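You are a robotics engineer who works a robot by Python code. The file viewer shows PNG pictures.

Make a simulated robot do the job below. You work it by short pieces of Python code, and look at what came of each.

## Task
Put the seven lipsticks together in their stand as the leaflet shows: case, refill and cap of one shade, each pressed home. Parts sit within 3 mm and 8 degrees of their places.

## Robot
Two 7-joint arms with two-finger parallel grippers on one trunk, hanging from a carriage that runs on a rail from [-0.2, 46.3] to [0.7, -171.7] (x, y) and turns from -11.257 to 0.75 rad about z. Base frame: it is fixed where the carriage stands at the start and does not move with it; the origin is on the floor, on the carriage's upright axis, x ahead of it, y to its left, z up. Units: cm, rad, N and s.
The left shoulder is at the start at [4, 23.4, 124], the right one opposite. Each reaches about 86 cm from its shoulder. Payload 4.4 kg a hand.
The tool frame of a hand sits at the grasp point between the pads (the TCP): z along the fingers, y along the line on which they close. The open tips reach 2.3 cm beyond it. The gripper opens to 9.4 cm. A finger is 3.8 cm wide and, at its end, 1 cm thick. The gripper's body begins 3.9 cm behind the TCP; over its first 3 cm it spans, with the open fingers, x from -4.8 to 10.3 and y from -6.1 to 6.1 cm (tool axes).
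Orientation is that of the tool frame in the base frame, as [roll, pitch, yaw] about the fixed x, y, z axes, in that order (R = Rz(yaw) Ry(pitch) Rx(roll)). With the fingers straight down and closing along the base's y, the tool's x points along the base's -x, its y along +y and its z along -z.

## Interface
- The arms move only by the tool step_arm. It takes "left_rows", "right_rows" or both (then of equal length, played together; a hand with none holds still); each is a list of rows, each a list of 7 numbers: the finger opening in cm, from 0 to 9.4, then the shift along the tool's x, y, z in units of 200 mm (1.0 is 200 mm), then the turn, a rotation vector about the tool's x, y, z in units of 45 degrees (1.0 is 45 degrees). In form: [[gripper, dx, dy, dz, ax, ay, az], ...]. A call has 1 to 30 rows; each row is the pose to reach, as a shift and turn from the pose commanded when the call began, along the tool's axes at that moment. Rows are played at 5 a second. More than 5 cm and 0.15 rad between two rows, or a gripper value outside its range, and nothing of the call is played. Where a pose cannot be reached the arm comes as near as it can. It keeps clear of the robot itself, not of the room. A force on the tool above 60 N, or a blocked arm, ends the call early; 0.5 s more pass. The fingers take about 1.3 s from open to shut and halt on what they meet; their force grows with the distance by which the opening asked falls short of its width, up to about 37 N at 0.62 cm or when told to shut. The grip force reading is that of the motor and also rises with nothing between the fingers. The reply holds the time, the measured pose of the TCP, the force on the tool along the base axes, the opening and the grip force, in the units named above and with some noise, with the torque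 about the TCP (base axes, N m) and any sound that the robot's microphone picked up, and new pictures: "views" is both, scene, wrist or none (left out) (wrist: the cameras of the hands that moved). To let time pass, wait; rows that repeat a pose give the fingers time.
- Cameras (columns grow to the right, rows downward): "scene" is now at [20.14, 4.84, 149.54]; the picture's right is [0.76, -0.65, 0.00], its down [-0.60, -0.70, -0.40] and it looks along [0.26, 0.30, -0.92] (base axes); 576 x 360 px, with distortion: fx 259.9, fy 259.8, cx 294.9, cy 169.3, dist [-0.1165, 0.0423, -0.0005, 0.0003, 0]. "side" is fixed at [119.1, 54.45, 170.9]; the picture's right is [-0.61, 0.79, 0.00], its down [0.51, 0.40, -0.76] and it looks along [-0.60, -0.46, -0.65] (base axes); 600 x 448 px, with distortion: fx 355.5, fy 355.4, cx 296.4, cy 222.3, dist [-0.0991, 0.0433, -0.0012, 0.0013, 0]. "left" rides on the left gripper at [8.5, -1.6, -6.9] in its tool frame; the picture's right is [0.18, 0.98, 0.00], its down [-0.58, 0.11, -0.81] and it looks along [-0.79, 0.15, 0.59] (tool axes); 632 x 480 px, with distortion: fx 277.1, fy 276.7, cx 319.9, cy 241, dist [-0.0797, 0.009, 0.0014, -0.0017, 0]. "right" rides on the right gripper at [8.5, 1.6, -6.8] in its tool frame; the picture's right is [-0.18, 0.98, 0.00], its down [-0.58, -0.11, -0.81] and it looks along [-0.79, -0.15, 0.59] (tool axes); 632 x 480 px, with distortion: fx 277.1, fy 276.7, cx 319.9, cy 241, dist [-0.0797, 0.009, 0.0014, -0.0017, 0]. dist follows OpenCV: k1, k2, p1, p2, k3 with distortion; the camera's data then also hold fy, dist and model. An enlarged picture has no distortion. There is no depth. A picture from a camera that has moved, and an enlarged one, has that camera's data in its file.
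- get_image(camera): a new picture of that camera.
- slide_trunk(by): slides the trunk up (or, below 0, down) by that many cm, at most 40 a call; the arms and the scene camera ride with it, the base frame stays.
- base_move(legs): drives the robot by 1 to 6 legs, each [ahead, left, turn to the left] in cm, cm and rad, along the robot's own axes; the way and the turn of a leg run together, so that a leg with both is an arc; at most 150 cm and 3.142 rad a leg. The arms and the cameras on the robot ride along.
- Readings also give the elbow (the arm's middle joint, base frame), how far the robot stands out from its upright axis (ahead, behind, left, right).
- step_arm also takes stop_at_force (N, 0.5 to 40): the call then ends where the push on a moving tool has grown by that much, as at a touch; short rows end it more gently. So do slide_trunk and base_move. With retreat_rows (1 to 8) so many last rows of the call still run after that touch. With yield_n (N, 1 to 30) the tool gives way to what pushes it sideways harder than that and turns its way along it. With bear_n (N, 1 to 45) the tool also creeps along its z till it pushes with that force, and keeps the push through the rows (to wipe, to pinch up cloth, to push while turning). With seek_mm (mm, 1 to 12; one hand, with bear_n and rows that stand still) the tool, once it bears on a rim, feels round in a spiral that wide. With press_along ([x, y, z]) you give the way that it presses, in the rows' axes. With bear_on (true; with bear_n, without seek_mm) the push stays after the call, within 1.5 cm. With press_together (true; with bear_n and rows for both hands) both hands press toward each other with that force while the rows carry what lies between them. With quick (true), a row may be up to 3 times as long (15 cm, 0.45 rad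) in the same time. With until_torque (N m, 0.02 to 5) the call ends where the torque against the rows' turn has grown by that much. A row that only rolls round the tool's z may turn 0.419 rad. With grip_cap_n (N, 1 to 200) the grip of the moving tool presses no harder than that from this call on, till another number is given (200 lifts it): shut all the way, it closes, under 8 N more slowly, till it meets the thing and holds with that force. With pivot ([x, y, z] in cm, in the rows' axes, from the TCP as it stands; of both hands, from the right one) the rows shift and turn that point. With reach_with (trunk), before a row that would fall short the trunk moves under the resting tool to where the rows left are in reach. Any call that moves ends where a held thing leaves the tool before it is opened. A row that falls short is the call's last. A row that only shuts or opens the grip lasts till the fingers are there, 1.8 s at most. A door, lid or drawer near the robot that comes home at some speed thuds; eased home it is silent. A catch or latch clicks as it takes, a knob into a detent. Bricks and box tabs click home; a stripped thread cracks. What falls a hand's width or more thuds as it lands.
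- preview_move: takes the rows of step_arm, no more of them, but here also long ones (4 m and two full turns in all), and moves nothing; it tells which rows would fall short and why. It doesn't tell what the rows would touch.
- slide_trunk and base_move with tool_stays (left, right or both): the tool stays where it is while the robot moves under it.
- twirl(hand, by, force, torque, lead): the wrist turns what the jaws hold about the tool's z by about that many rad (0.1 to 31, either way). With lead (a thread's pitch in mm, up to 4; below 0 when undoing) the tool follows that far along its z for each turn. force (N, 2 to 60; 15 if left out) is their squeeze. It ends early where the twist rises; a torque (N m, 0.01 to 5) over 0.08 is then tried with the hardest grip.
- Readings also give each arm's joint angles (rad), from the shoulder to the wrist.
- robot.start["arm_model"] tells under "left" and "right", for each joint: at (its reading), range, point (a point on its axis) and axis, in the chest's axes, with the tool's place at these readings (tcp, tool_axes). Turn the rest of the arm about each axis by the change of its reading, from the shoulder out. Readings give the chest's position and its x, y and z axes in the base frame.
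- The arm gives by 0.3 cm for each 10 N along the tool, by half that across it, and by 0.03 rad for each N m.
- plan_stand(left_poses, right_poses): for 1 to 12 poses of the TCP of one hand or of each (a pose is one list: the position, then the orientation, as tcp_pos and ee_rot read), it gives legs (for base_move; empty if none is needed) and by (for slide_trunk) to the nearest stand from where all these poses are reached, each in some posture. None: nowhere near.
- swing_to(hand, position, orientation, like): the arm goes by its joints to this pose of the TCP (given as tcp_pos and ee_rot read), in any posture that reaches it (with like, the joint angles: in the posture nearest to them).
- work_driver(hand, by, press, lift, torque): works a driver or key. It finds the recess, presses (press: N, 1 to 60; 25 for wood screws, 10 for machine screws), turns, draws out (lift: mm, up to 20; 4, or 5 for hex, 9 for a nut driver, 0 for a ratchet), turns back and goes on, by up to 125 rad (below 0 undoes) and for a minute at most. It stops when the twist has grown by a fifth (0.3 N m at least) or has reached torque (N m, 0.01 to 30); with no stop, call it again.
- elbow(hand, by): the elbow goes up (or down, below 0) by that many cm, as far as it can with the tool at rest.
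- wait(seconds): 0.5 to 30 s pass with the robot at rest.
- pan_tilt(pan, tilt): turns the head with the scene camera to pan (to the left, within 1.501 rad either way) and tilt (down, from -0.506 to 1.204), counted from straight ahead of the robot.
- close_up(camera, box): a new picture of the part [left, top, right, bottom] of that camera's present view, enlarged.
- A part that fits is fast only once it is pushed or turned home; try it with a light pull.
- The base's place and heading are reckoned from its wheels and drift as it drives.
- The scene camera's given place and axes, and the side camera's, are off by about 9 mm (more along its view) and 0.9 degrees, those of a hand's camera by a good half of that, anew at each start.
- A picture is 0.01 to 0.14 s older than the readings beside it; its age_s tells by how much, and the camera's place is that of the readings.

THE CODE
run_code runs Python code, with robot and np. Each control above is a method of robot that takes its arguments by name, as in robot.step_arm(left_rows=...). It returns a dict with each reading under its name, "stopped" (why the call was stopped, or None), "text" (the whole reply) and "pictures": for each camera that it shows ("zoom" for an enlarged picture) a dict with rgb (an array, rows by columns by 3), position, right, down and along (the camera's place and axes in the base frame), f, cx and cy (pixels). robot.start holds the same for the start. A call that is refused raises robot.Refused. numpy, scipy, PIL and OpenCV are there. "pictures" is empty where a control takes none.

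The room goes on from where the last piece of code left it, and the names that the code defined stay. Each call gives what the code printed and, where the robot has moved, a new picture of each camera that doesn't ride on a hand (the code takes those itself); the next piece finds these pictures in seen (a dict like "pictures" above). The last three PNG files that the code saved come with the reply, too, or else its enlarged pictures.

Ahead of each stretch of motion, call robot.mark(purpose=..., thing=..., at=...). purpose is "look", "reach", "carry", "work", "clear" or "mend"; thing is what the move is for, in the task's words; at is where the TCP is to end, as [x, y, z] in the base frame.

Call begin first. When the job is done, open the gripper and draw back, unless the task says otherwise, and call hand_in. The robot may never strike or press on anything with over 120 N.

Request:
begin()

```text
The code runs in /workdir/runs/start0.
time_s: 0.0
left_tcp_pos: [33.15, 41.25, 104.55]
left_ee_rot: [3.141, -0.002, -3.141]
left_force: [0.3, 0.8, -0.1]
left_wrist_torque: [0.02, 0.04, 0.03]
left_width: 9.39
left_finger_force: 0.0
left_joint angles: [0.033, 1.112, 0.14, 2.311, 1.326, -2.0, 0.661]
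left_elbow: [7.43, 57.19, 108.17]
right_tcp_pos: [49.34, 1.81, 104.36]
right_ee_rot: [-3.141, 0.001, -3.141]
right_force: [-0.2, -0.2, -0.2]
right_wrist_torque: [-0.05, -0.01, -0.02]
right_width: 9.37
right_finger_force: 0.1
right_joint angles: [1.089, 0.145, -1.047, 1.662, 1.087, -2.011, 1.278]
right_elbow: [37.87, -26.05, 108.2]
trunk travel left (down, up): [-37.7, 39.3]
robot x, y, heading: [0.38, -0.25, 0.002]
stands out: [54.1, 9.4, 65.6, 33.2]
chest position: [0.03, 0.1, 123.91]
chest axes: [[1.0, 0.0, 0.0], [0.0, 1.0, 0.0], [0.0, 0.0, 1.0]]
head pan, tilt: [0.862, 1.162]
at 0 s; pictures: scene, side
```

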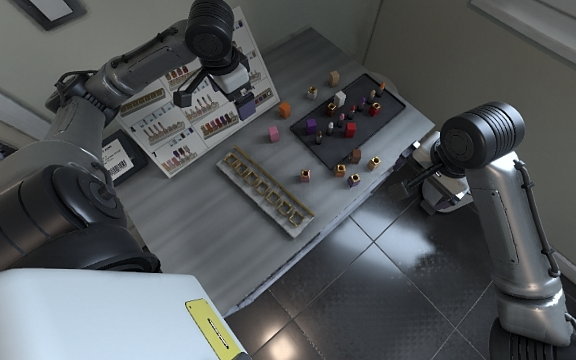

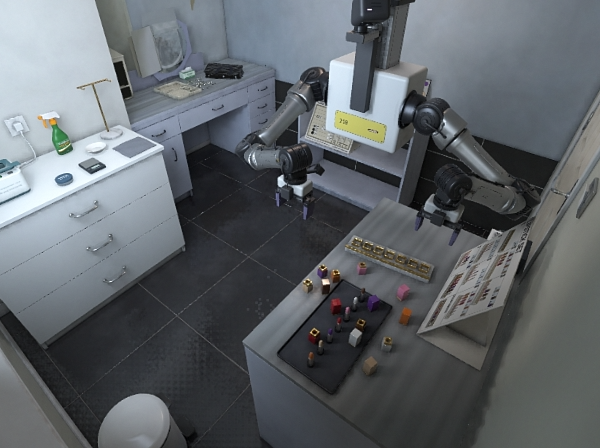

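```python
from PIL import Image
import cv2, json
print(robot.start.keys())
print(robot.start['arm_model'])
def save(p,name):
    Image.fromarray(np.asarray(p['rgb']).astype(np.uint8)).save(name)
def zoom(cam,box,name):
    r=robot.close_up(camera=cam,box=box)
    p=r['pictures']['zoom']
    save(p,name)
    return p
z1=zoom('scene',[110,20,290,180],'z1.png')
print({k:v for k,v in z1.items() if k!='rgb'}, z1['rgb'].shape)
z2=zoom('side',[410,220,550,380],'z2.png')
r=robot.get_image(camera='left'); save(r['pictures']['left'],'l.png')
print({k:v for k,v in r['pictures']['left'].items() if k!='rgb'})
```

```text
dict_keys(['stopped', 'text', 'time_s', 'left_tcp_pos', 'left_ee_rot', 'left_force', 'left_wrist_torque', 'left_width', 'left_finger_force', 'left_joint angles', 'left_elbow', 'right_tcp_pos', 'right_ee_rot', 'right_force', 'right_wrist_torque', 'right_width', 'right_finger_force', 'right_joint angles', 'right_elbow', 'trunk travel left (down, up)', 'robot x, y, heading', 'stands out', 'chest position', 'chest axes', 'head pan, tilt', 'pictures', 'arm_model'])
{'left': {'at': [0.03386, 1.1109, 0.14032, 2.31047, 1.3261, -2.00032, 0.66148], 'range': [[-1.15192, 2.96706], [-0.40143, 2.56563], [-2.56563, 2.56563], [0.03491, 2.51327], [-2.86234, 2.86234], [-2.00713, 2.00713], [-3.00197, 3.00197]], 'point': [[4.0, 16.14, 0.0], [4.0, 23.43, 0.0], [4.17, 33.5, -4.98], [7.64, 57.19, -16.11], [17.23, 53.58, -12.47], [33.12, 41.22, -3.25], [33.12, 41.22, -8.75]], 'axis': [[0.0, -1.0, 0.0], [0.9994, 0.0, 0.0339], [-0.015, -0.8961, 0.4435], [0.1699, -0.4394, -0.8821], [-0.7177, 0.5582, -0.4163], [-0.614, -0.7893, 0.0004], [0.0004, 0.0002, 1.0]], 'slides': [False, False, False, False, False, False, False], 'tcp': [33.11, 41.22, -19.45], 'tool_axes': [[-1.0, -0.0003, 0.0004], [-0.0003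, 1.0, -0.0002], [-0.0004, -0.0002, -1.0]]}, 'right': {'at': [1.08961, 0.14556, -1.04737, 1.66225, 1.08664, -2.0101, 1.2781], 'range': [[-1.15192, 2.96706], [-0.40143, 2.56563], [-2.56563, 2.56563], [0.03491, 2.51327], [-2.86234, 2.86234], [-2.00713, 2.00713], [-3.00197, 3.00197]], 'point': [[4.0, -16.14, 0.0], [4.0, -23.44, 0.0], [13.85, -25.06, -5.14], [37.92, -26.19, -15.95], [43.47, -17.37, -12.83], [49.25, 1.82, -3.42], [49.25, 1.81, -8.92]], 'axis': [[0.0, -1.0, 0.0], [-0.4629, 0.0, -0.8864], [0.877, -0.145, -0.458], [0.3367, -0.4945, 0.8013], [0.2612, 0.8666, 0.4251], [0.9574, -0.2887, 0.0004], [0.0003, -0.0002, -1.0]], 'slides': [False, False, False, False, False, False, False], 'tcp': [49.25, 1.81, -19.62], 'tool_axes': [[-1.0, 0.0001, -0.0003], [0.0001, 1.0, -0.0002], [0.0003, -0.0002, -1.0]]}}
{'position': array([ 20.14,   4.84, 149.54]), 'right': array([ 0.7598, -0.6501,  0.    ]), 'down': array([-0.5968, -0.6974, -0.3968]), 'along': array([ 0.258 ,  0.3015, -0.9179]), 'f': 540.2, 'cx': 500.4, 'cy': 334.7, 'age_s': 0.02} (358, 576, 3)
{'position': array([ 24.55,  39.54, 111.28]), 'right': array([-0.185 ,  0.9828,  0.0011]), 'down': array([0.5813, 0.1085, 0.8064]), 'along': array([ 0.7924,  0.1499, -0.5913]), 'f': 277.1, 'cx': 319.9, 'cy': 241.0, 'fy': 276.7, 'dist': array([-0.0797,  0.009 ,  0.0014, -0.0017,  0.    ]), 'model': 'radial', 'age_s': 0.032}
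at 0 s; pictures: z1.png, z2.png, l.png
```

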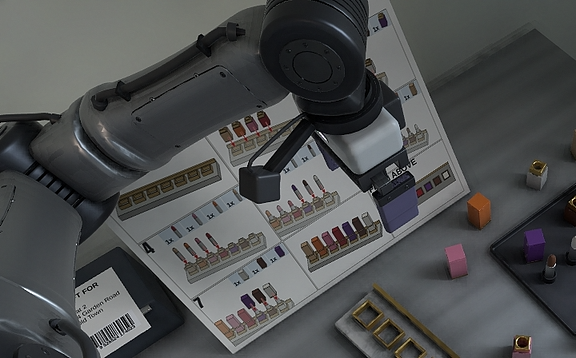

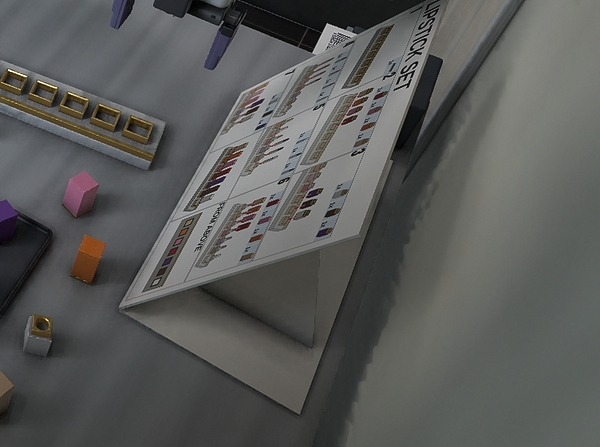

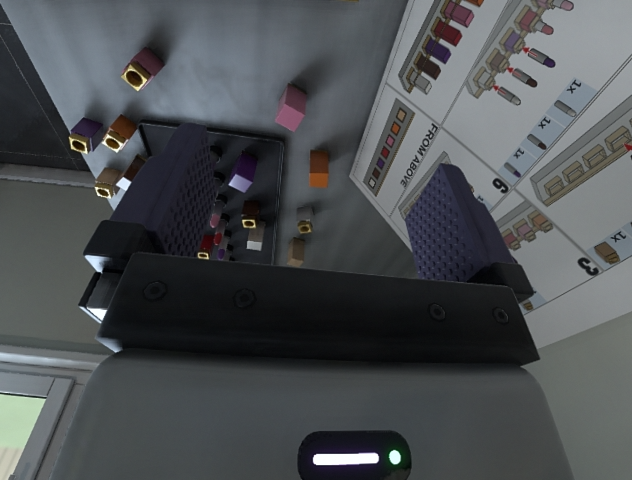

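```python
z1=zoom('left',[350,0,632,210],'z1.png')
z2=zoom('left',[350,80,480,210],'z2.png')
z3=zoom('scene',[180,80,290,150],'z3.png')
```

```text
at 0 s; pictures: z1.png, z2.png, z3.png
```

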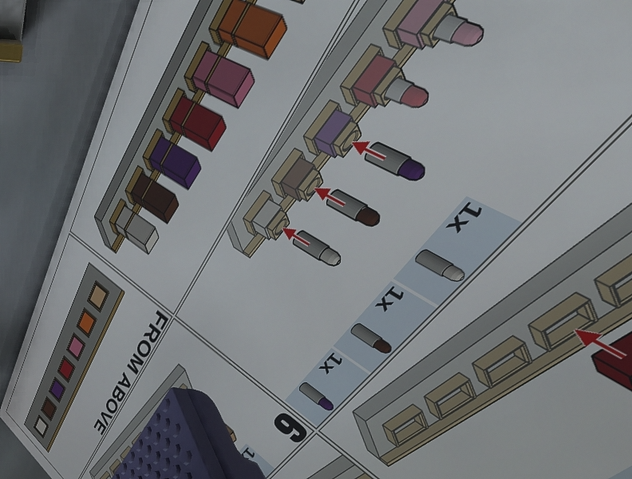

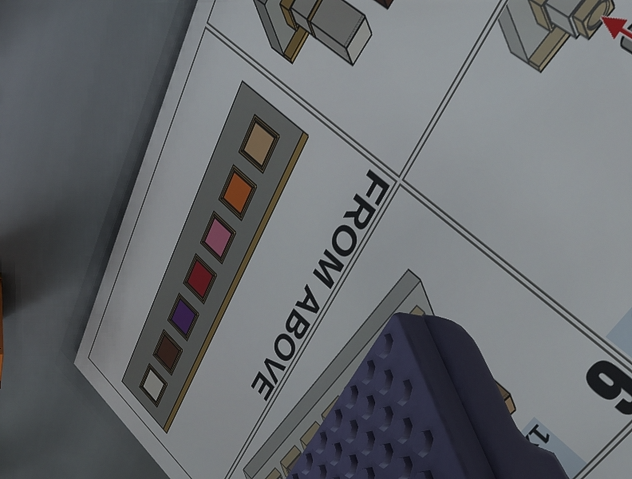

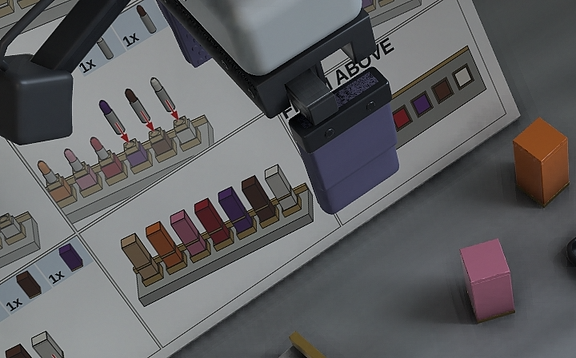

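```python
z1=zoom('scene',[265,60,415,195],'z1.png')
z2=zoom('side',[280,255,430,395],'z2.png')
z3=zoom('scene',[205,140,325,245],'z3.png')
```

```text
at 0 s; pictures: z1.png, z2.png, z3.png
```

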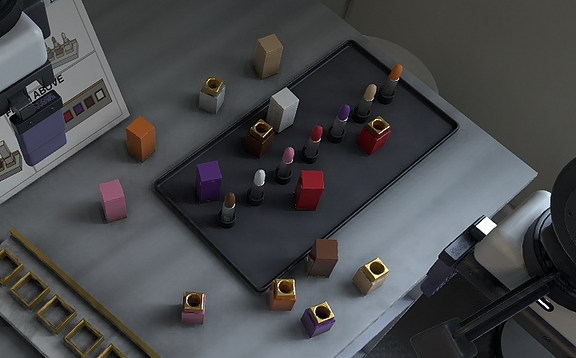

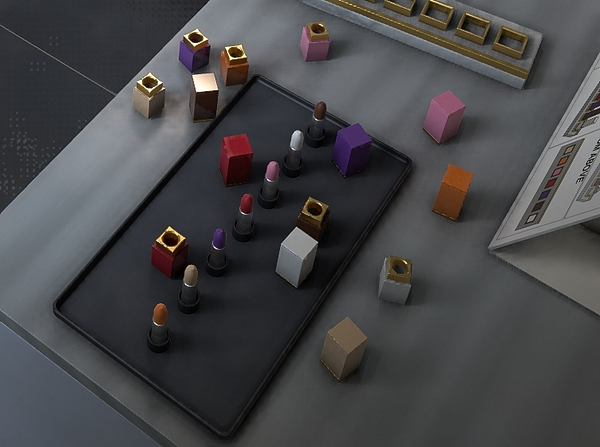

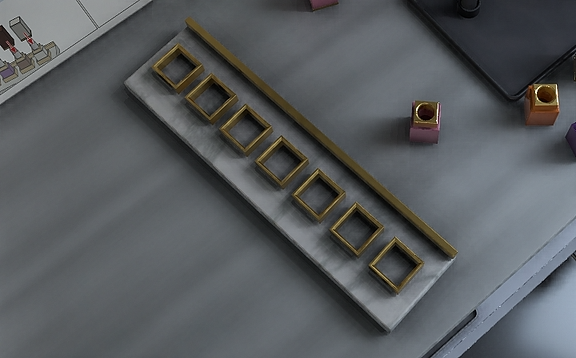

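```python
z1=zoom('side',[460,222,540,285],'z1.png')
z2=zoom('scene',[110,70,210,180],'z2.png')
z3=zoom('left',[500,100,632,330],'z3.png')
```

```text
at 0 s; pictures: z1.png, z2.png, z3.png
```

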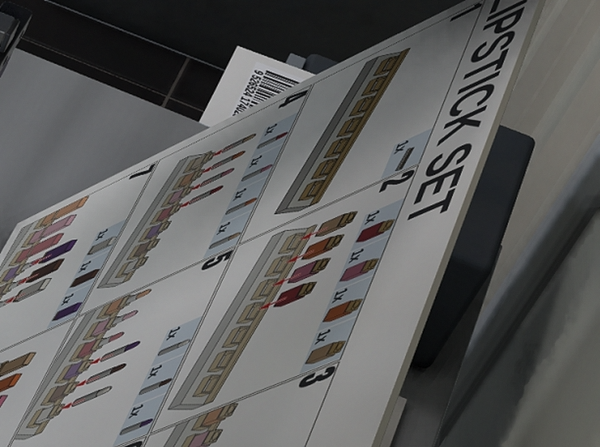

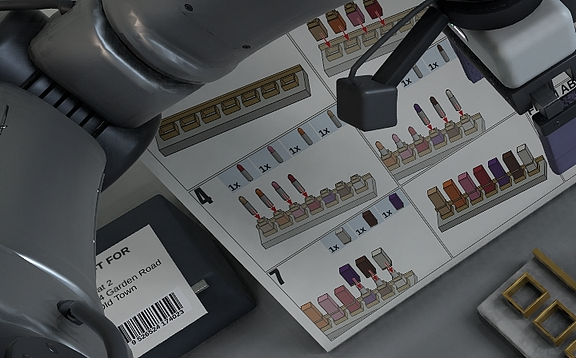

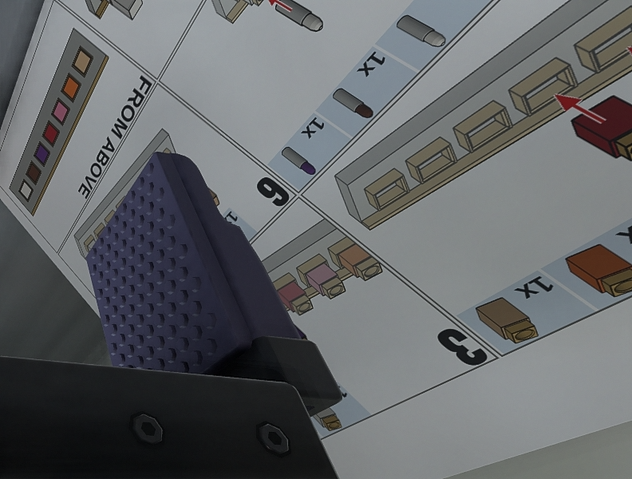

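```python
def cam_of(p):
    return dict(pos=np.array(p['position'],float),R=np.array([p['right'],p['down'],p['along']],float),f=float(p['f']),fy=float(p.get('fy',p['f'])),cx=float(p['cx']),cy=float(p['cy']),dist=np.array(p.get('dist',np.zeros(5)),float))
def mosaic(cam,box,scale=6,tile=None):
    base=robot.get_image(camera=cam)['pictures'][cam]
    H,W=base['rgb'].shape[:2]
    tw,th=W/scale,H/scale
    x0,y0,x1,y1=box
    nx=max(1,int(np.ceil((x1-x0-tw)/(tw*0.85)))+1); ny=max(1,int(np.ceil((y1-y0-th)/(th*0.85)))+1)
    tiles=[]
    for ty in np.linspace(y0,y1-th,ny):
        for tx in np.linspace(x0,x1-tw,nx):
            p=robot.close_up(camera=cam,box=[float(tx),float(ty),float(tx+tw),float(ty+th)])['pictures']['zoom']
            tiles.append(p)
    F=base['f']*scale
    ex=[]
    for p in tiles:
        h,w=p['rgb'].shape[:2]
        ex.append([(-p['cx'])/p['f']*F,(-p['cy'])/p['f']*F,(w-1-p['cx'])/p['f']*F,(h-1-p['cy'])/p['f']*F])
    ex=np.array(ex); u0,v0=np.floor(ex[:,:2].min(0)); u1,v1=np.ceil(ex[:,2:].max(0))
    Wm,Hm=int(u1-u0+1),int(v1-v0+1)
    acc=np.zeros((Hm,Wm,3));wt=np.zeros((Hm,Wm))
    for p in tiles:
        s=F/p['f']; M=np.array([[s,0,-p['cx']*s-u0],[0,s,-p['cy']*s-v0]])
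        h,w=p['rgb'].shape[:2]
        ww=np.minimum.outer(np.minimum(np.arange(h),np.arange(h)[::-1]),np.minimum(np.arange(w),np.arange(w)[::-1])).astype(np.float32)
        ww=np.clip(ww-1,0,None)**2
        a=cv2.warpAffine(p['rgb'].astype(np.float32),M,(Wm,Hm),flags=cv2.INTER_CUBIC)
        b=cv2.warpAffine(ww,M,(Wm,Hm))
        acc+=a*b[...,None];wt+=b
    img=np.clip(acc/np.maximum(wt,1e-6)[...,None],0,255).astype(np.uint8)
    c=cam_of(tiles[0]); c.update(f=F,fy=F,cx=-u0,cy=-v0,dist=np.zeros(5))
    return img,c,tiles
imS,cS,tS=mosaic('scene',[205,55,420,250])
imD,cD,tD=mosaic('side',[270,225,450,400])
print(imS.shape,cS,imD.shape,cD,[ (t['f'],t['rgb'].shape) for t in tS][:3])
def gam(im,g=0.7): return (255*(im/255.)**g).astype(np.uint8)
Image.fromarray(gam(imS)).save('mS.png');Image.fromarray(gam(imD)).save('mD.png')
```

```text
(1221, 1362, 3) {'pos': array([ 20.14,   4.84, 149.54]), 'R': array([[ 0.7598, -0.6501,  0.    ],
       [-0.5968, -0.6974, -0.3968],
       [ 0.258 ,  0.3015, -0.9179]]), 'f': 1559.3999999999999, 'fy': 1559.3999999999999, 'cx': np.float64(568.0), 'cy': np.float64(718.0), 'dist': array([0., 0., 0., 0., 0.])} (1095, 1139, 3) {'pos': array([119.1 ,  54.45, 170.9 ]), 'R': array([[-0.6094,  0.7928,  0.    ],
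       [ 0.5148,  0.3957, -0.7606],
       [-0.603 , -0.4635, -0.6493]]), 'f': 2133.0, 'fy': 2133.0, 'cx': np.float64(173.0), 'cy': np.float64(-15.0), 'dist': array([0., 0., 0., 0., 0.])} [(1462.2, (358, 576, 3)), (1477.5, (358, 576, 3)), (1434.7, (358, 576, 3))]
at 0 s; pictures: mS.png, mD.png
```

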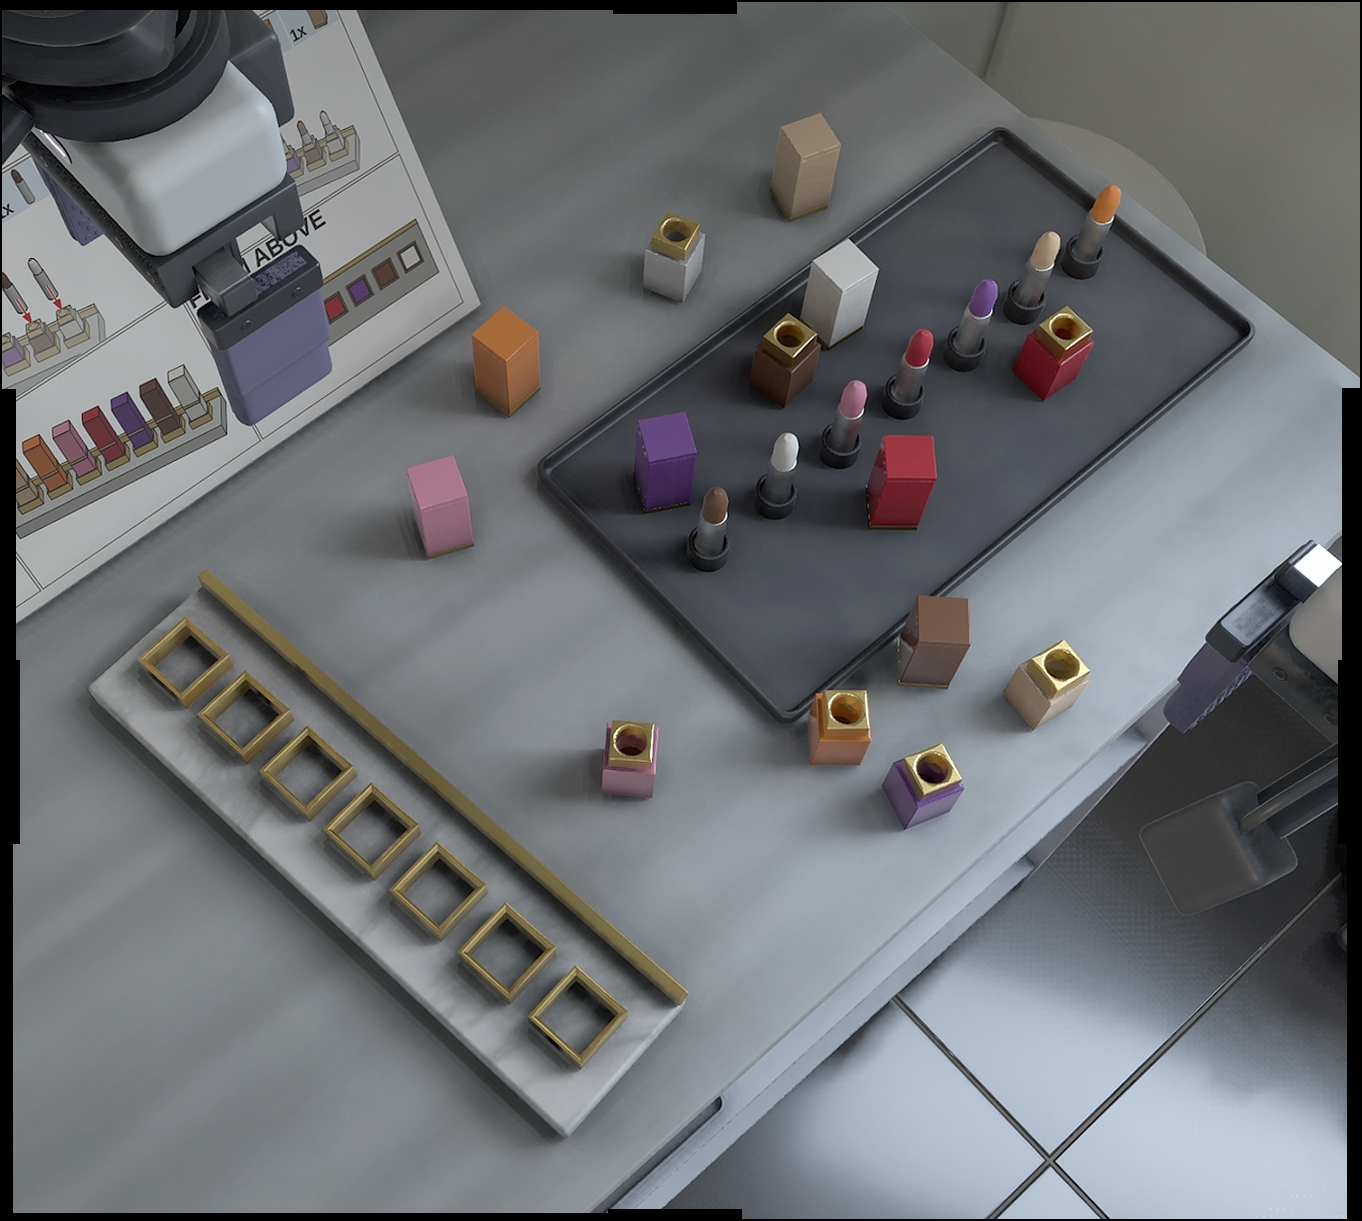

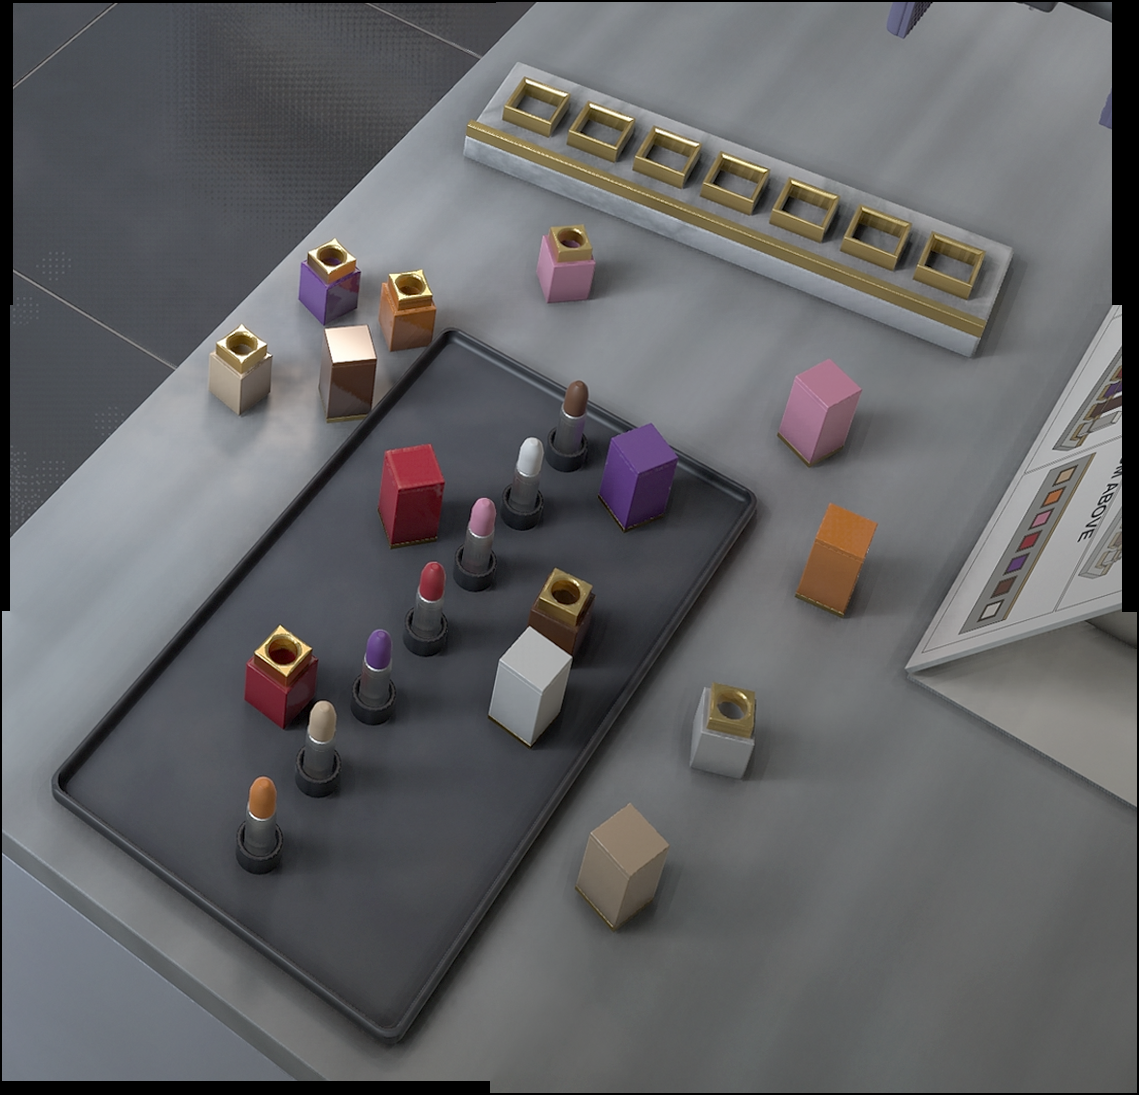

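```python
imL,cL,tL=mosaic('left',[50,0,390,280],scale=4)
Image.fromarray(gam(imL)).save('mL.png')
r=robot.get_image(camera='right'); save(r['pictures']['right'],'r.png')
print(imL.shape,cL); print({k:v for k,v in r['pictures']['right'].items() if k!='rgb'})
print(r.keys()); print(r['text'])
```

```text
(1298, 1585, 3) {'pos': array([ 24.55,  39.54, 111.28]), 'R': array([[-0.185 ,  0.9828,  0.0011],
       [ 0.5813,  0.1085,  0.8064],
       [ 0.7924,  0.1499, -0.5913]]), 'f': 1108.4, 'fy': 1108.4, 'cx': np.float64(1259.0), 'cy': np.float64(1119.0), 'dist': array([0., 0., 0., 0., 0.])}
{'position': array([ 40.69,   3.38, 111.27]), 'right': array([ 1.836e-01,  9.830e-01, -3.000e-04]), 'down': array([ 0.5801, -0.1081,  0.8073]), 'along': array([ 0.7936, -0.1484, -0.5901]), 'f': 277.1, 'cx': 319.9, 'cy': 241.0, 'fy': 276.7, 'dist': array([-0.0797,  0.009 ,  0.0014, -0.0017,  0.    ]), 'model': 'radial', 'age_s': 0.025}
dict_keys(['stopped', 'text', 'taken', 'pictures'])
taken
at 0 s; pictures: mL.png, r.png
```

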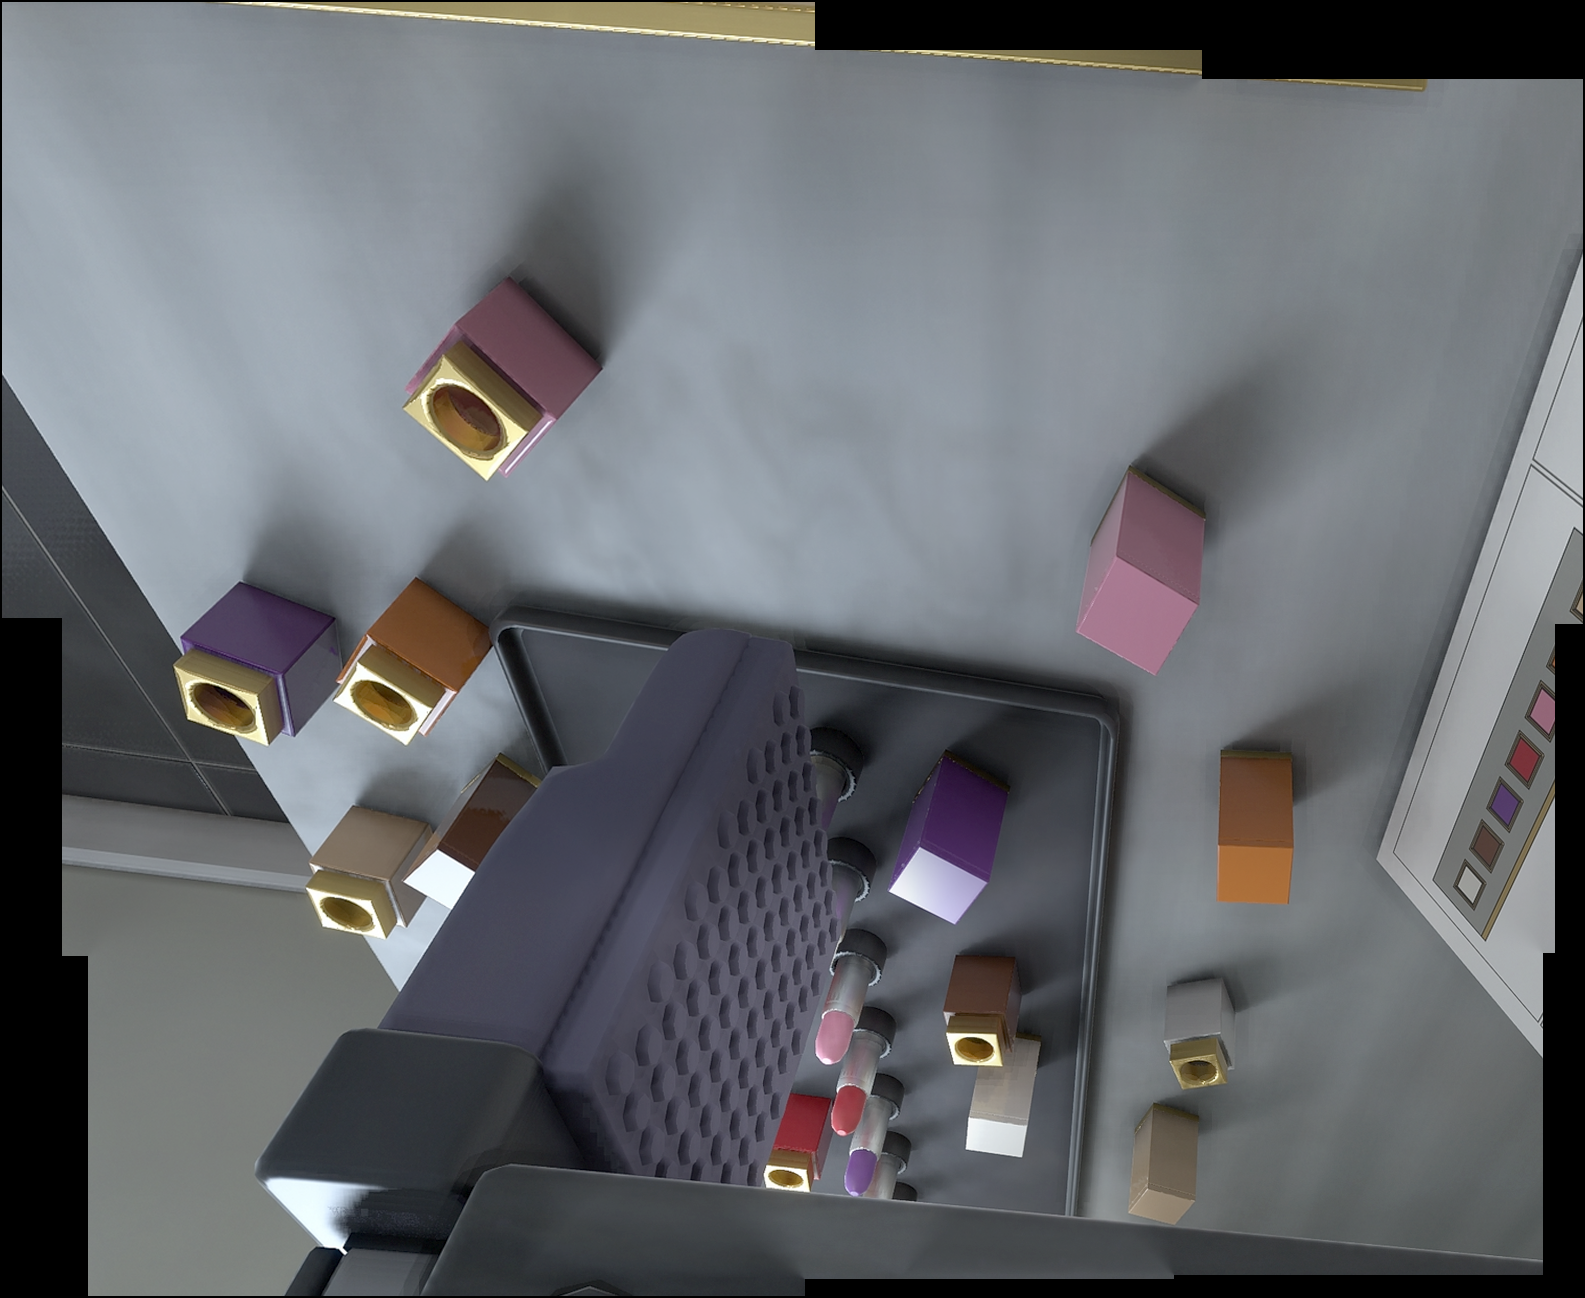

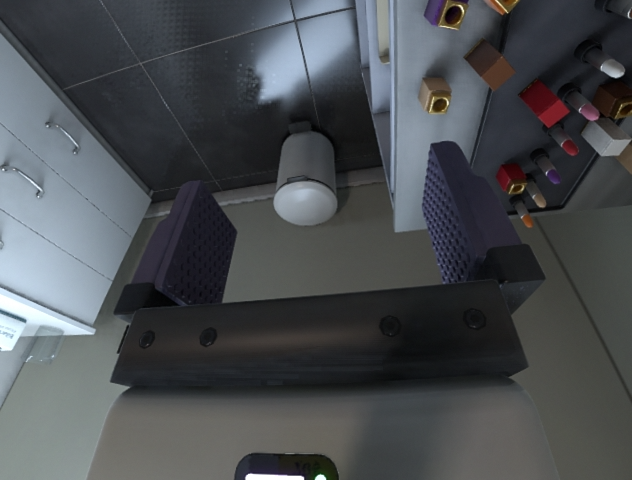

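```python
imR,cR,tR=mosaic('right',[380,0,632,245],scale=4)
Image.fromarray(gam(imR,0.6)).save('mR.png')
print(imR.shape,cR)
def ray(c,uv):
    d=np.array([(uv[0]-c['cx'])/c['f'],(uv[1]-c['cy'])/c['fy'],1.0])
    d=c['R'].T@d
    return d/np.linalg.norm(d)
def proj(c,P):
    P=np.atleast_2d(P); q=(P-c['pos'])@c['R'].T
    x=q[:,0]/q[:,2]; y=q[:,1]/q[:,2]
    k1,k2,p1,p2,k3=c['dist']; r2=x*x+y*y
    s=1+k1*r2+k2*r2*r2+k3*r2**3
    xd=x*s+2*p1*x*y+p2*(r2+2*x*x); yd=y*s+p1*(r2+2*y*y)+2*p2*x*y
    return np.stack([c['cx']+c['f']*xd,c['cy']+c['fy']*yd],1)
def tri(obs):
    A=np.zeros((3,3));b=np.zeros(3)
    for c,uv in obs:
        d=ray(c,uv);M=np.eye(3)-np.outer(d,d);A+=M;b+=M@c['pos']
    P=np.linalg.solve(A,b)
    return P,[round(float(np.linalg.norm(np.cross(P-c['pos'],ray(c,uv)))),2) for c,uv in obs]
def onz(c,uv,z):
    d=ray(c,uv);return c['pos']+d*(z-c['pos'][2])/d[2]
for n,o in dict(pinkcase=[(cS,(632,741)),(cD,(571,238)),(cL,(467,415))],purple=[(cS,(934,769)),(cD,(332,256)),(cL,(223,706))],white=[(cS,(677,231)),(cD,(732,705)),(cL,(1198,1072))],
   s1=[(cS,(186,660)),(cD,(950,257))],s7=[(cS,(578,1015)),(cD,(536,99))],corner=[(cS,(511,415)),(cD,(823,606))]).items():
    print(n,*tri(o))
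```

```text
(1203, 1282, 3) {'pos': array([ 40.69,   3.38, 111.27]), 'R': array([[ 1.836e-01,  9.830e-01, -3.000e-04],
       [ 5.801e-01, -1.081e-01,  8.073e-01],
       [ 7.936e-01, -1.484e-01, -5.901e-01]]), 'f': 1108.4, 'fy': 1108.4, 'cx': np.float64(-221.0), 'cy': np.float64(1160.0), 'dist': array([0., 0., 0., 0., 0.])}
pinkcase [40.08160091 23.08303948 82.245088  ] [1.06, 0.93, 0.83]
purple [49.73835536 13.11739012 82.35609668] [0.91, 0.7, 0.73]
white [61.43017676 43.58102015 82.62976971] [1.06, 1.07, 0.82]
s1 [27.63920388 40.34032817 81.8572717 ] [0.99, 0.99]
s7 [30.72807952 15.35422295 81.58832749] [0.83, 0.83]
corner [50.08165332 43.59730715 77.50564653] [0.74, 0.74]
at 0 s; pictures: mR.png
```

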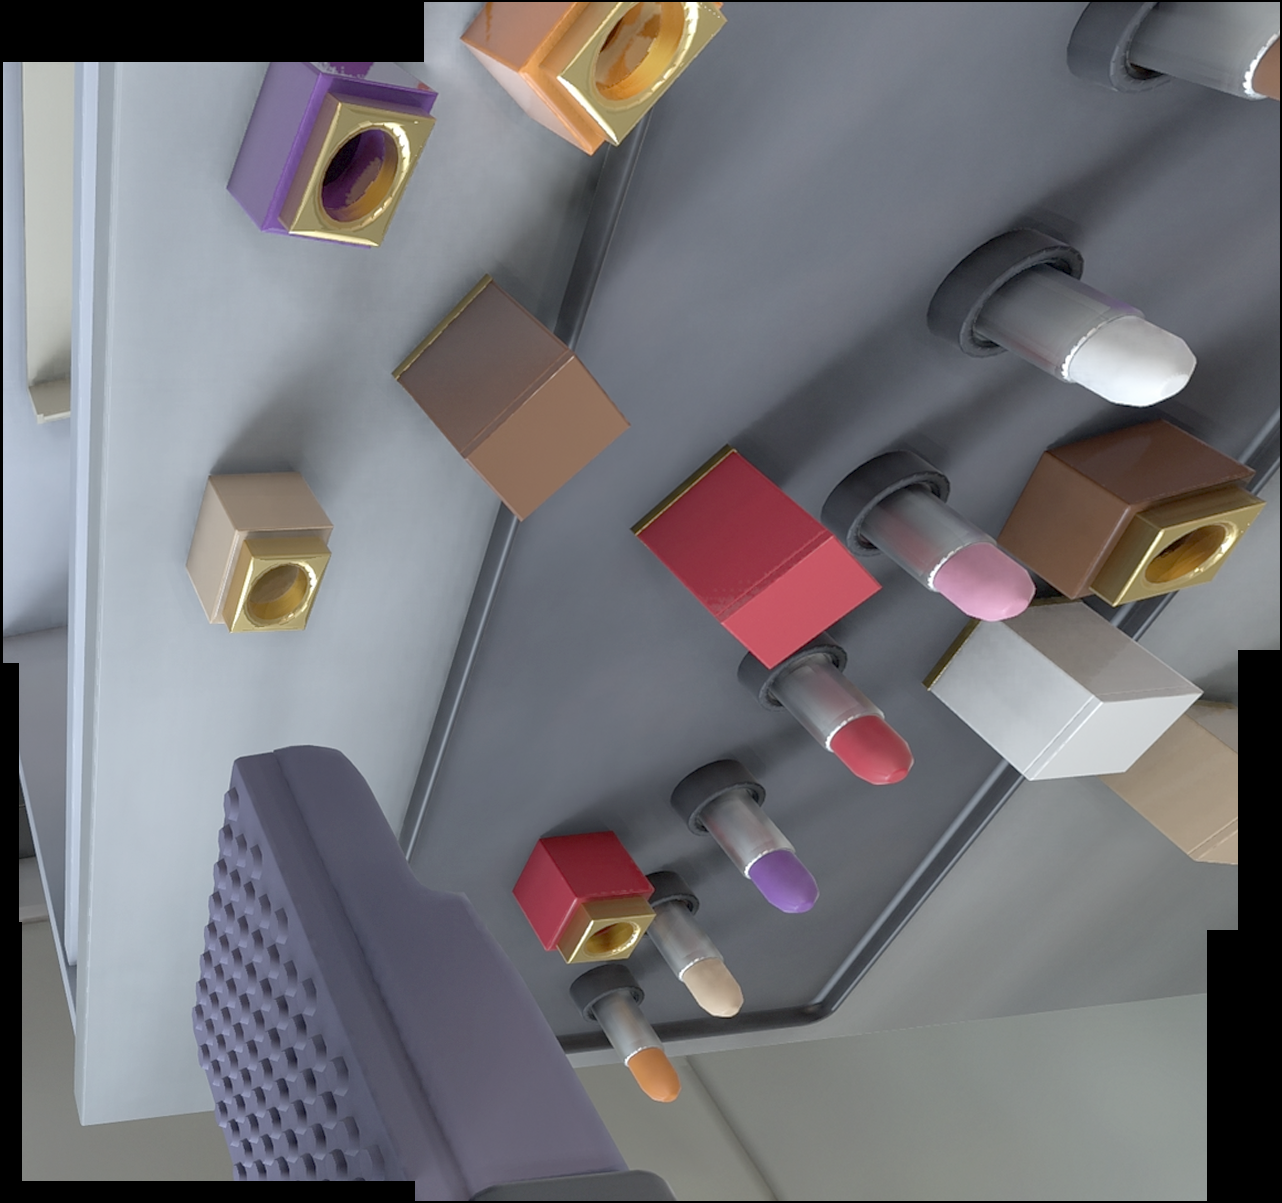

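```python
from scipy.optimize import least_squares
from scipy.spatial.transform import Rotation as Rot
cams0=dict(S=cS,D=cD,L=cL,R=cR); ims=dict(S=imS,D=imD,L=imL,R=imR)
COL=['beige','orange','pink','red','purple','brown','white']
O=[] # cam,obj,level,uv
def add(cam,obj,lev,*pts):
    for p in pts: O.append((cam,obj,lev,np.array(p,float)))
add('S','cap_beige','t',(781,130),(821,114),(840,145)); add('S','cap_beige','b',(790,220),(829,207))
add('S','cap_orange','t',(473,335),(505,308),(539,331),(507,358)); add('S','cap_orange','b',(510,415),(540,387))
add('S','cap_pink','t',(408,468),(455,457),(467,493),(418,505)); add('S','cap_pink','b',(427,558),(473,546))
add('S','cap_white','t',(811,261),(849,240),(879,267),(842,290)); add('S','cap_white','b',(831,348),(864,327))
add('S','cap_purple','t',(638,420),(687,413),(696,452),(646,459)); add('S','cap_purple','b',(641,512),(690,505))
add('S','cap_red','t',(884,436),(934,437),(936,476),(885,476)); add('S','cap_red','b',(869,527),(919,528))
add('S','cap_brown','t',(918,597),(968,598),(969,643),(917,641)); add('S','cap_brown','b',(898,684),(948,687))
add('S','case_white','n',(662,213),(700,221),(690,252),(651,243))
add('S','case_brown','n',(789,314),(818,335),(795,360),(766,339))
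add('S','case_red','n',(1068,307),(1093,327),(1063,352),(1039,331))
add('S','case_beige','n',(1064,641),(1089,668),(1061,691),(1036,664))
add('S','case_orange','n',(827,690),(867,690),(868,728),(827,728)); add('S','case_orange','b',(811,764),(863,765))
add('S','case_purple','n',(943,745),(963,777),(926,795),(906,763)); add('S','case_purple','b',(907,827))
add('S','case_pink','n',(612,722),(653,722),(653,761),(611,760)); add('S','case_pink','b',(602,796),(654,798))
add('D','cap_pink','t',(828,360),(860,385)); add('D','cap_pink','b',(812,465),(778,441))
add('D','cap_orange','t',(832,505),(877,517),(862,555),(817,543)); add('D','cap_orange','b',(796,598),(842,615))
add('D','cap_beige','t',(630,804),(669,845),(630,874),(591,832)); add('D','cap_beige','b',(576,888),(615,928),(654,897))
add('D','cap_white','t',(533,630),(572,655),(540,686),(500,660)); add('D','cap_white','b',(489,717),(530,745))
add('D','cap_purple','t',(651,424),(677,457),(638,474),(612,441)); add('D','cap_purple','b',(600,494),(625,529),(664,511))
add('D','cap_red','t',(385,451),(430,446),(444,480),(398,485)); add('D','cap_red','b',(391,546),(437,540))
add('D','cap_brown','t',(325,329),(368,326),(375,357),(331,360)); add('D','cap_brown','b',(328,420),(372,416))
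add('D','case_pink','n',(551,228),(586,226),(592,249),(555,251))
add('D','case_purple','n',(334,240),(356,259),(330,274),(308,255))
add('D','case_orange','n',(390,275),(424,270),(433,295),(398,300))
add('D','case_beige','n',(241,327),(266,345),(241,364),(216,345))
add('D','case_brown','n',(559,569),(592,584),(574,611),(541,595))
add('D','case_red','n',(280,627),(311,648),(286,674),(255,653))
add('D','case_white','n',(712,684),(755,690),(752,723),(709,716))
add('S','sock0','t',(186,618),(233,659),(138,660)); add('S','sock6','t',(577,967),(628,1014),(529,1017))
add('S','sock3','t',(372,784),(420,828),(324,829))
add('D','sock0','t',(934,231),(985,250),(968,283),(916,263)); add('D','sock6','t',(525,77),(571,93),(551,122),(504,105))
add('L','case_pink','n',(447,352),(530,428),(488,479),(402,406)); add('L','case_pink','b',(511,277),(602,369)); add('L','case_pink','t',(455,324),(555,418),(506,477),(405,390))
add('L','case_purple','n',(174,666),(259,695),(269,745),(183,714)); add('L','case_purple','b',(241,582),(336,617)); add('L','case_purple','t',(181,636),(281,674),(291,735))
add('L','case_orange','n',(364,667),(438,704),(408,743),(334,703)); add('L','case_orange','b',(416,578)); add('L','case_orange','t',(368,634),(457,690))
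add('L','case_beige','n',(306,888),(373,902),(387,938),(322,924)); add('L','case_beige','b',(356,806),(432,824))
add('L','case_brown','n',(947,1030),(1001,1033),(1001,1067),(950,1064)); add('L','case_brown','b',(956,955),(1015,957))
add('L','case_white','n',(1170,1059),(1220,1056),(1226,1085),(1180,1089)); add('L','case_white','b',(1169,984),(1222,977))
add('L','cap_pink','t',(1113,557),(1198,603),(1156,674),(1077,631)); add('L','cap_pink','b',(1131,465),(1206,513))
add('L','cap_orange','t',(1219,846),(1293,847),(1289,904),(1217,901)); add('L','cap_orange','b',(1222,750),(1291,752))
add('L','cap_purple','t',(916,846),(987,881),(955,923),(889,889)); add('L','cap_purple','b',(947,750),(1009,786))
add('L','cap_white','t',(968,1117),(1027,1120),(1023,1156),(966,1152))
add('L','cap_beige','t',(1129,1213),(1176,1224),(1194,1200))
add('R','case_purple','n',(342,101),(435,116),(378,246),(296,232))
add('R','case_beige','n',(254,559),(331,555),(304,630),(231,632)); add('R','case_beige','b',(210,475),(297,472),(187,561))
add('R','cap_brown','t',(573,353),(630,425),(521,521),(468,456)); add('R','cap_brown','b',(487,275),(392,373))
add('R','cap_red','t',(834,535),(882,587),(769,668),(723,620)); add('R','cap_red','b',(728,445),(631,528))
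add('R','cap_white','t',(1096,699),(1202,692),(1125,771),(1031,779)); add('R','cap_white','b',(924,685))
add('R','case_brown','n',(1143,515),(1266,502),(1214,590),(1113,606))
add('R','case_red','n',(588,921),(655,914),(634,957),(569,962)); add('R','case_red','b',(541,838),(613,832),(513,889))
for c,s,d in zip(['brown','white','pink','red','purple','beige','orange'],[(716,492),(787,437),(855,384),(924,333),(988,283),(1050,235),(1112,188)],[(577,383),(532,440),(484,501),(433,565),(379,633),(323,704),(263,780)]):
    add('S','ref_'+c,'tip',s); add('D','ref_'+c,'tip',d)
ONTRAY={'cap_white','cap_purple','cap_red','case_brown','case_red'}|{'ref_'+c for c in COL}
G=dict(z0=np.array([78.0]),tray=np.array([0.3]),wb=np.array([2.3]),hb=np.array([3.0]),wn=np.array([1.8]),hn=np.array([4.0]),wc=np.array([2.3]),hc=np.array([4.5]),hr=np.array([5.5]),
       stand=np.array([29.2,27.8,0.12]),pitch=np.array([4.2]),ws=np.array([2.9]),hs=np.array([2.7]))
for k in 'SDLR': G['c'+k]=np.zeros(6)
def corr(c,d):
    c2=dict(c); c2['pos']=c['pos']+c['R'].T@d[:3]; c2['R']=Rot.from_rotvec(d[3:]).as_matrix().T@c['R']; return c2
SQ=np.array([[1,1],[-1,1],[-1,-1],[1,-1]])*0.5
def sq(x,y,a,w,z):
    c,s=np.cos(a),np.sin(a); P=SQ@np.array([[c,s],[-s,c]])*w+[x,y]
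    return np.c_[P,np.full(4,z)]
def sockxy(G,i):
    x,y,a=G['stand']; t=(3-i)*G['pitch'][0]
    return np.array([x-np.sin(a)*t,y+np.cos(a)*t,a])
def corners(G,obj,lev):
    z=G['z0'][0]+(G['tray'][0] if obj in ONTRAY else 0)
    if obj.startswith('sock'): return sq(*sockxy(G,int(obj[4])),G['ws'][0],z+G['hs'][0])
    p=G[obj]
    if obj.startswith('ref'): return np.array([[p[0],p[1],z+G['hr'][0]]])
    if obj.startswith('cap'): return sq(*p,G['wc'][0],z+(G['hc'][0] if lev=='t' else 0))
    return sq(*p,G['wn'][0] if lev=='n' else G['wb'][0],z+{'n':G['hn'][0],'t':G['hb'][0],'b':0}[lev])
# init objects from scene view
for obj in sorted({o[1] for o in O}):
    if obj.startswith('sock'): continue
    lev='tip' if obj[:3]=='ref' else ('t' if obj[:3]=='cap' else 'n')
    P=np.array([onz(cS,o[3],83.5 if lev=='tip' else 82.4) for o in O if o[0]=='S' and o[1]==obj and o[2]==lev])
    if lev=='tip': G[obj]=P[0,:2]
    else:
        c=(P[0]+P[2])/2; e=P[1]-P[0]; G[obj]=np.array([c[0],c[1],(np.arctan2(e[1],e[0])+np.pi/4)%(np.pi/2)-np.pi/4])
def pack(G,keys): return np.concatenate([G[k] for k in keys])
def unpack(G,keys,v):
    H=dict(G);i=0
    for k in keys: n=len(G[k]);H[k]=v[i:i+n];i+=n
    return H
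PRI=dict(S=[.5,.5,.8,.01,.01,.01],D=[.5,.5,.8,.01,.01,.01],L=[.3,.3,.4,.006,.006,.006],R=[.3,.3,.4,.006,.006,.006])
groups={}
for o in O: groups.setdefault(o[:3],[]).append(o[3])
def res(v,keys,mode):
    H=unpack(G,keys,v); C={k:corr(cams0[k],H['c'+k]) for k in cams0}; r=[]
    for (cam,obj,lev),pts in groups.items():
        uv=proj(C[cam],corners(H,obj,lev)); pts=np.array(pts)
        if mode==0:
            if len(pts)==len(uv): r.append((uv.mean(0)-pts.mean(0))/1.5)
        else:
            d=uv[None]-pts[:,None]; j=np.argmin((d**2).sum(2),1); r.append(d[np.arange(len(pts)),j].ravel()/1.5)
    for k in PRI: r.append(H['c'+k]/np.array(PRI[k]))
    if mode==0: r.append((v-v0)*0.3)
    return np.concatenate(r)
keys=list(G.keys())
for mode in (0,1,1):
    v0=pack(G,keys)
    s=least_squares(res,v0,args=(keys,mode),loss='soft_l1' if mode else 'linear'); G=unpack(G,keys,s.x); print(mode,np.sqrt(np.mean(s.fun**2))*1.5)
np.set_printoptions(precision=3,suppress=True,linewidth=150)
for k in keys: print(k,G[k], np.degrees(G[k][2]).round(1) if len(G[k])==3 else '')
```

```text
0 0.7182701829345559
1 2.0617493679758603
1 2.0617493521803945
z0 [78.926] 
tray [0.432] 
wb [2.348] 
hb [3.131] 
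wn [1.915] 
hn [3.976] 
wc [2.358] 
hc [4.877] 
hr [5.91] 
stand [27.797 27.885  0.126] 7.2
pitch [4.209] 
ws [3.045] 
hs [2.883] 
cS [ 0.093  0.833  0.603 -0.005 -0.006 -0.002] 
cD [ 1.27   0.071 -0.561  0.006  0.    -0.008] 
cL [-0.034  0.652  0.054  0.009 -0.004  0.001] 
cR [-0.083 -0.139 -0.002  0.    -0.003  0.004] 
cap_beige [69.424 43.11  -0.274] -15.7
cap_brown [54.019 18.079 -0.781] -44.7
cap_orange [48.782 43.809  0.148] 8.5
cap_pink [40.736 39.213 -0.373] -21.4
cap_purple [50.698 33.737 -0.497] -28.5
cap_red [58.878 25.23  -0.724] -41.5
cap_white [64.553 35.507 -0.056] -3.2
case_beige [56.993 13.144 -0.16 ] -9.2
case_brown [59.922 34.553  0.112] 6.4
case_orange [47.826 17.977 -0.707] -40.5
case_pink [39.256 23.181 -0.79 ] -45.2
case_purple [48.745 13.326 -0.316] -18.1
case_red [70.908 25.832 -0.045] -2.6
case_white [60.202 43.538  0.392] 22.5
ref_beige [73.067 29.535] 
ref_brown [49.973 29.401] 
ref_orange [77.698 29.55 ] 
ref_pink [59.204 29.486] 
ref_purple [68.495 29.499] 
ref_red [63.868 29.46 ] 
ref_white [54.585 29.438]
at 0 s; pictures: none, as the robot has not moved
```

```python
C={k:corr(cams0[k],G['c'+k]) for k in cams0}
for (cam,obj,lev),pts in groups.items():
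    uv=proj(C[cam],corners(G,obj,lev)); pts=np.array(pts)
    d=uv[None]-pts[:,None]; j=np.argmin((d**2).sum(2),1); e=d[np.arange(len(pts)),j]
    if np.abs(e).max()>3.5: print(cam,obj,lev,e.round(1).tolist())
def boxes(G,obj):
    # list of (x,y,yaw,w,z0,z1)
    z=G['z0'][0]+(G['tray'][0] if obj in ONTRAY else 0)
    if obj.startswith('sock'): return [(*sockxy(G,int(obj[4])),G['ws'][0],z+G['hs'][0]-1.0,z+G['hs'][0])]
    p=G[obj]
    if obj.startswith('cap'): return [(*p,G['wc'][0],z,z+G['hc'][0])]
    if obj.startswith('case'): return [(*p,G['wb'][0],z,z+G['hb'][0]),(*p,G['wn'][0],z+G['hb'][0],z+G['hn'][0])]
    return [(p[0],p[1],0,1.3,z,z+G['hr'][0])]
def drawbox(im,c,b,col=(0,255,0)):
    x,y,a,w,z0,z1=b; A=proj(c,sq(x,y,a,w,z0));B=proj(c,sq(x,y,a,w,z1))
    def ln(p,q):
        if np.abs(np.r_[p,q]).max()<1e4: cv2.line(im,tuple(int(round(t*16)) for t in p),tuple(int(round(t*16)) for t in q),col,1,cv2.LINE_AA,4)
    for i in range(4): ln(A[i],A[(i+1)%4]);ln(B[i],B[(i+1)%4]);ln(A[i],B[i])
OBJS=[k for k in G if k[:4] in('cap_','case','ref_')]+['sock%d'%i for i in range(7)]
for k in 'SD':
    im=gam(ims[k]).copy()
    for o in OBJS:
        for b in boxes(G,o): drawbox(im,C[k],b)
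    Image.fromarray(im).save('o%s.png'%k)
```

```text
S cap_pink t [[-1.4, 0.8], [-2.0, -1.8], [0.6, 1.7], [2.7, 3.6]]
S case_white n [[5.7, -0.9], [0.3, 4.1], [-5.3, -1.0], [0.9, -5.3]]
S case_red n [[-2.1, -1.1], [-0.3, 3.2], [2.7, -2.7], [-0.0, -6.2]]
S case_beige n [[1.1, -2.6], [1.9, 2.2], [-2.9, -1.3], [-3.5, -6.4]]
S case_purple n [[-0.1, -2.1], [-0.3, 2.3], [-1.3, -0.5], [-0.8, -5.3]]
D cap_pink t [[1.3, -1.8], [1.7, 3.5]]
D cap_pink b [[-2.5, 0.4], [0.5, -6.4]]
D cap_orange t [[-2.6, -2.5], [-0.2, 5.2], [1.6, 2.8], [-1.4, -5.5]]
D cap_white t [[-4.8, -4.3], [-1.1, 0.1], [2.5, 3.6], [-0.5, -0.7]]
D cap_purple t [[0.6, -2.3], [0.9, -0.8], [0.1, -2.4], [0.2, -4.4]]
D cap_purple b [[-0.7, 1.3], [-0.8, 1.2], [-1.1, 3.9]]
D case_pink n [[-0.5, -0.7], [-2.6, -1.6], [0.5, 0.2], [4.3, 1.1]]
D case_brown n [[-4.3, -3.0], [-0.4, -0.2], [1.7, 2.4], [-2.5, 0.1]]
D case_white n [[0.5, -4.1], [-0.5, -0.2], [-0.2, 3.1], [0.2, -0.1]]
L case_purple n [[0.4, -2.1], [-1.3, -1.6], [-1.2, -0.8], [5.1, 3.1]]
L case_orange n [[-5.0, -6.6], [-4.3, 3.9], [0.1, 0.9], [0.7, -3.8]]
L case_brown n [[-1.1, 1.7], [-5.2, 1.0], [0.5, -1.7], [3.3, -0.9]]
L case_white n [[0.1, 0.5], [-4.1, -2.9], [0.9, -2.8], [2.5, -0.9]]
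L cap_purple t [[4.2, -1.6], [1.3, 0.1], [-0.1, 0.1], [-0.6, 0.4]]
L cap_white t [[0.7, 0.1], [-0.8, 5.1], [-0.7, 0.4], [0.9, -3.0]]
R case_purple n [[-1.4, 0.7], [0.8, 3.0], [1.1, -0.8], [-6.0, -1.8]]
R case_beige b [[-0.2, 1.2], [1.6, 1.4], [-0.7, 5.1]]
R cap_white t [[3.8, 4.2], [-1.2, 0.1], [0.1, -0.7], [-0.2, 1.1]]
R case_brown n [[20.3, 13.1], [-0.5, 0.6], [-5.3, -8.7], [-0.1, -1.9]]
R case_red n [[4.9, -0.8], [0.9, -0.3], [-5.5, -0.4], [-0.9, 0.6]]
at 0 s; pictures: oS.png, oD.png
```

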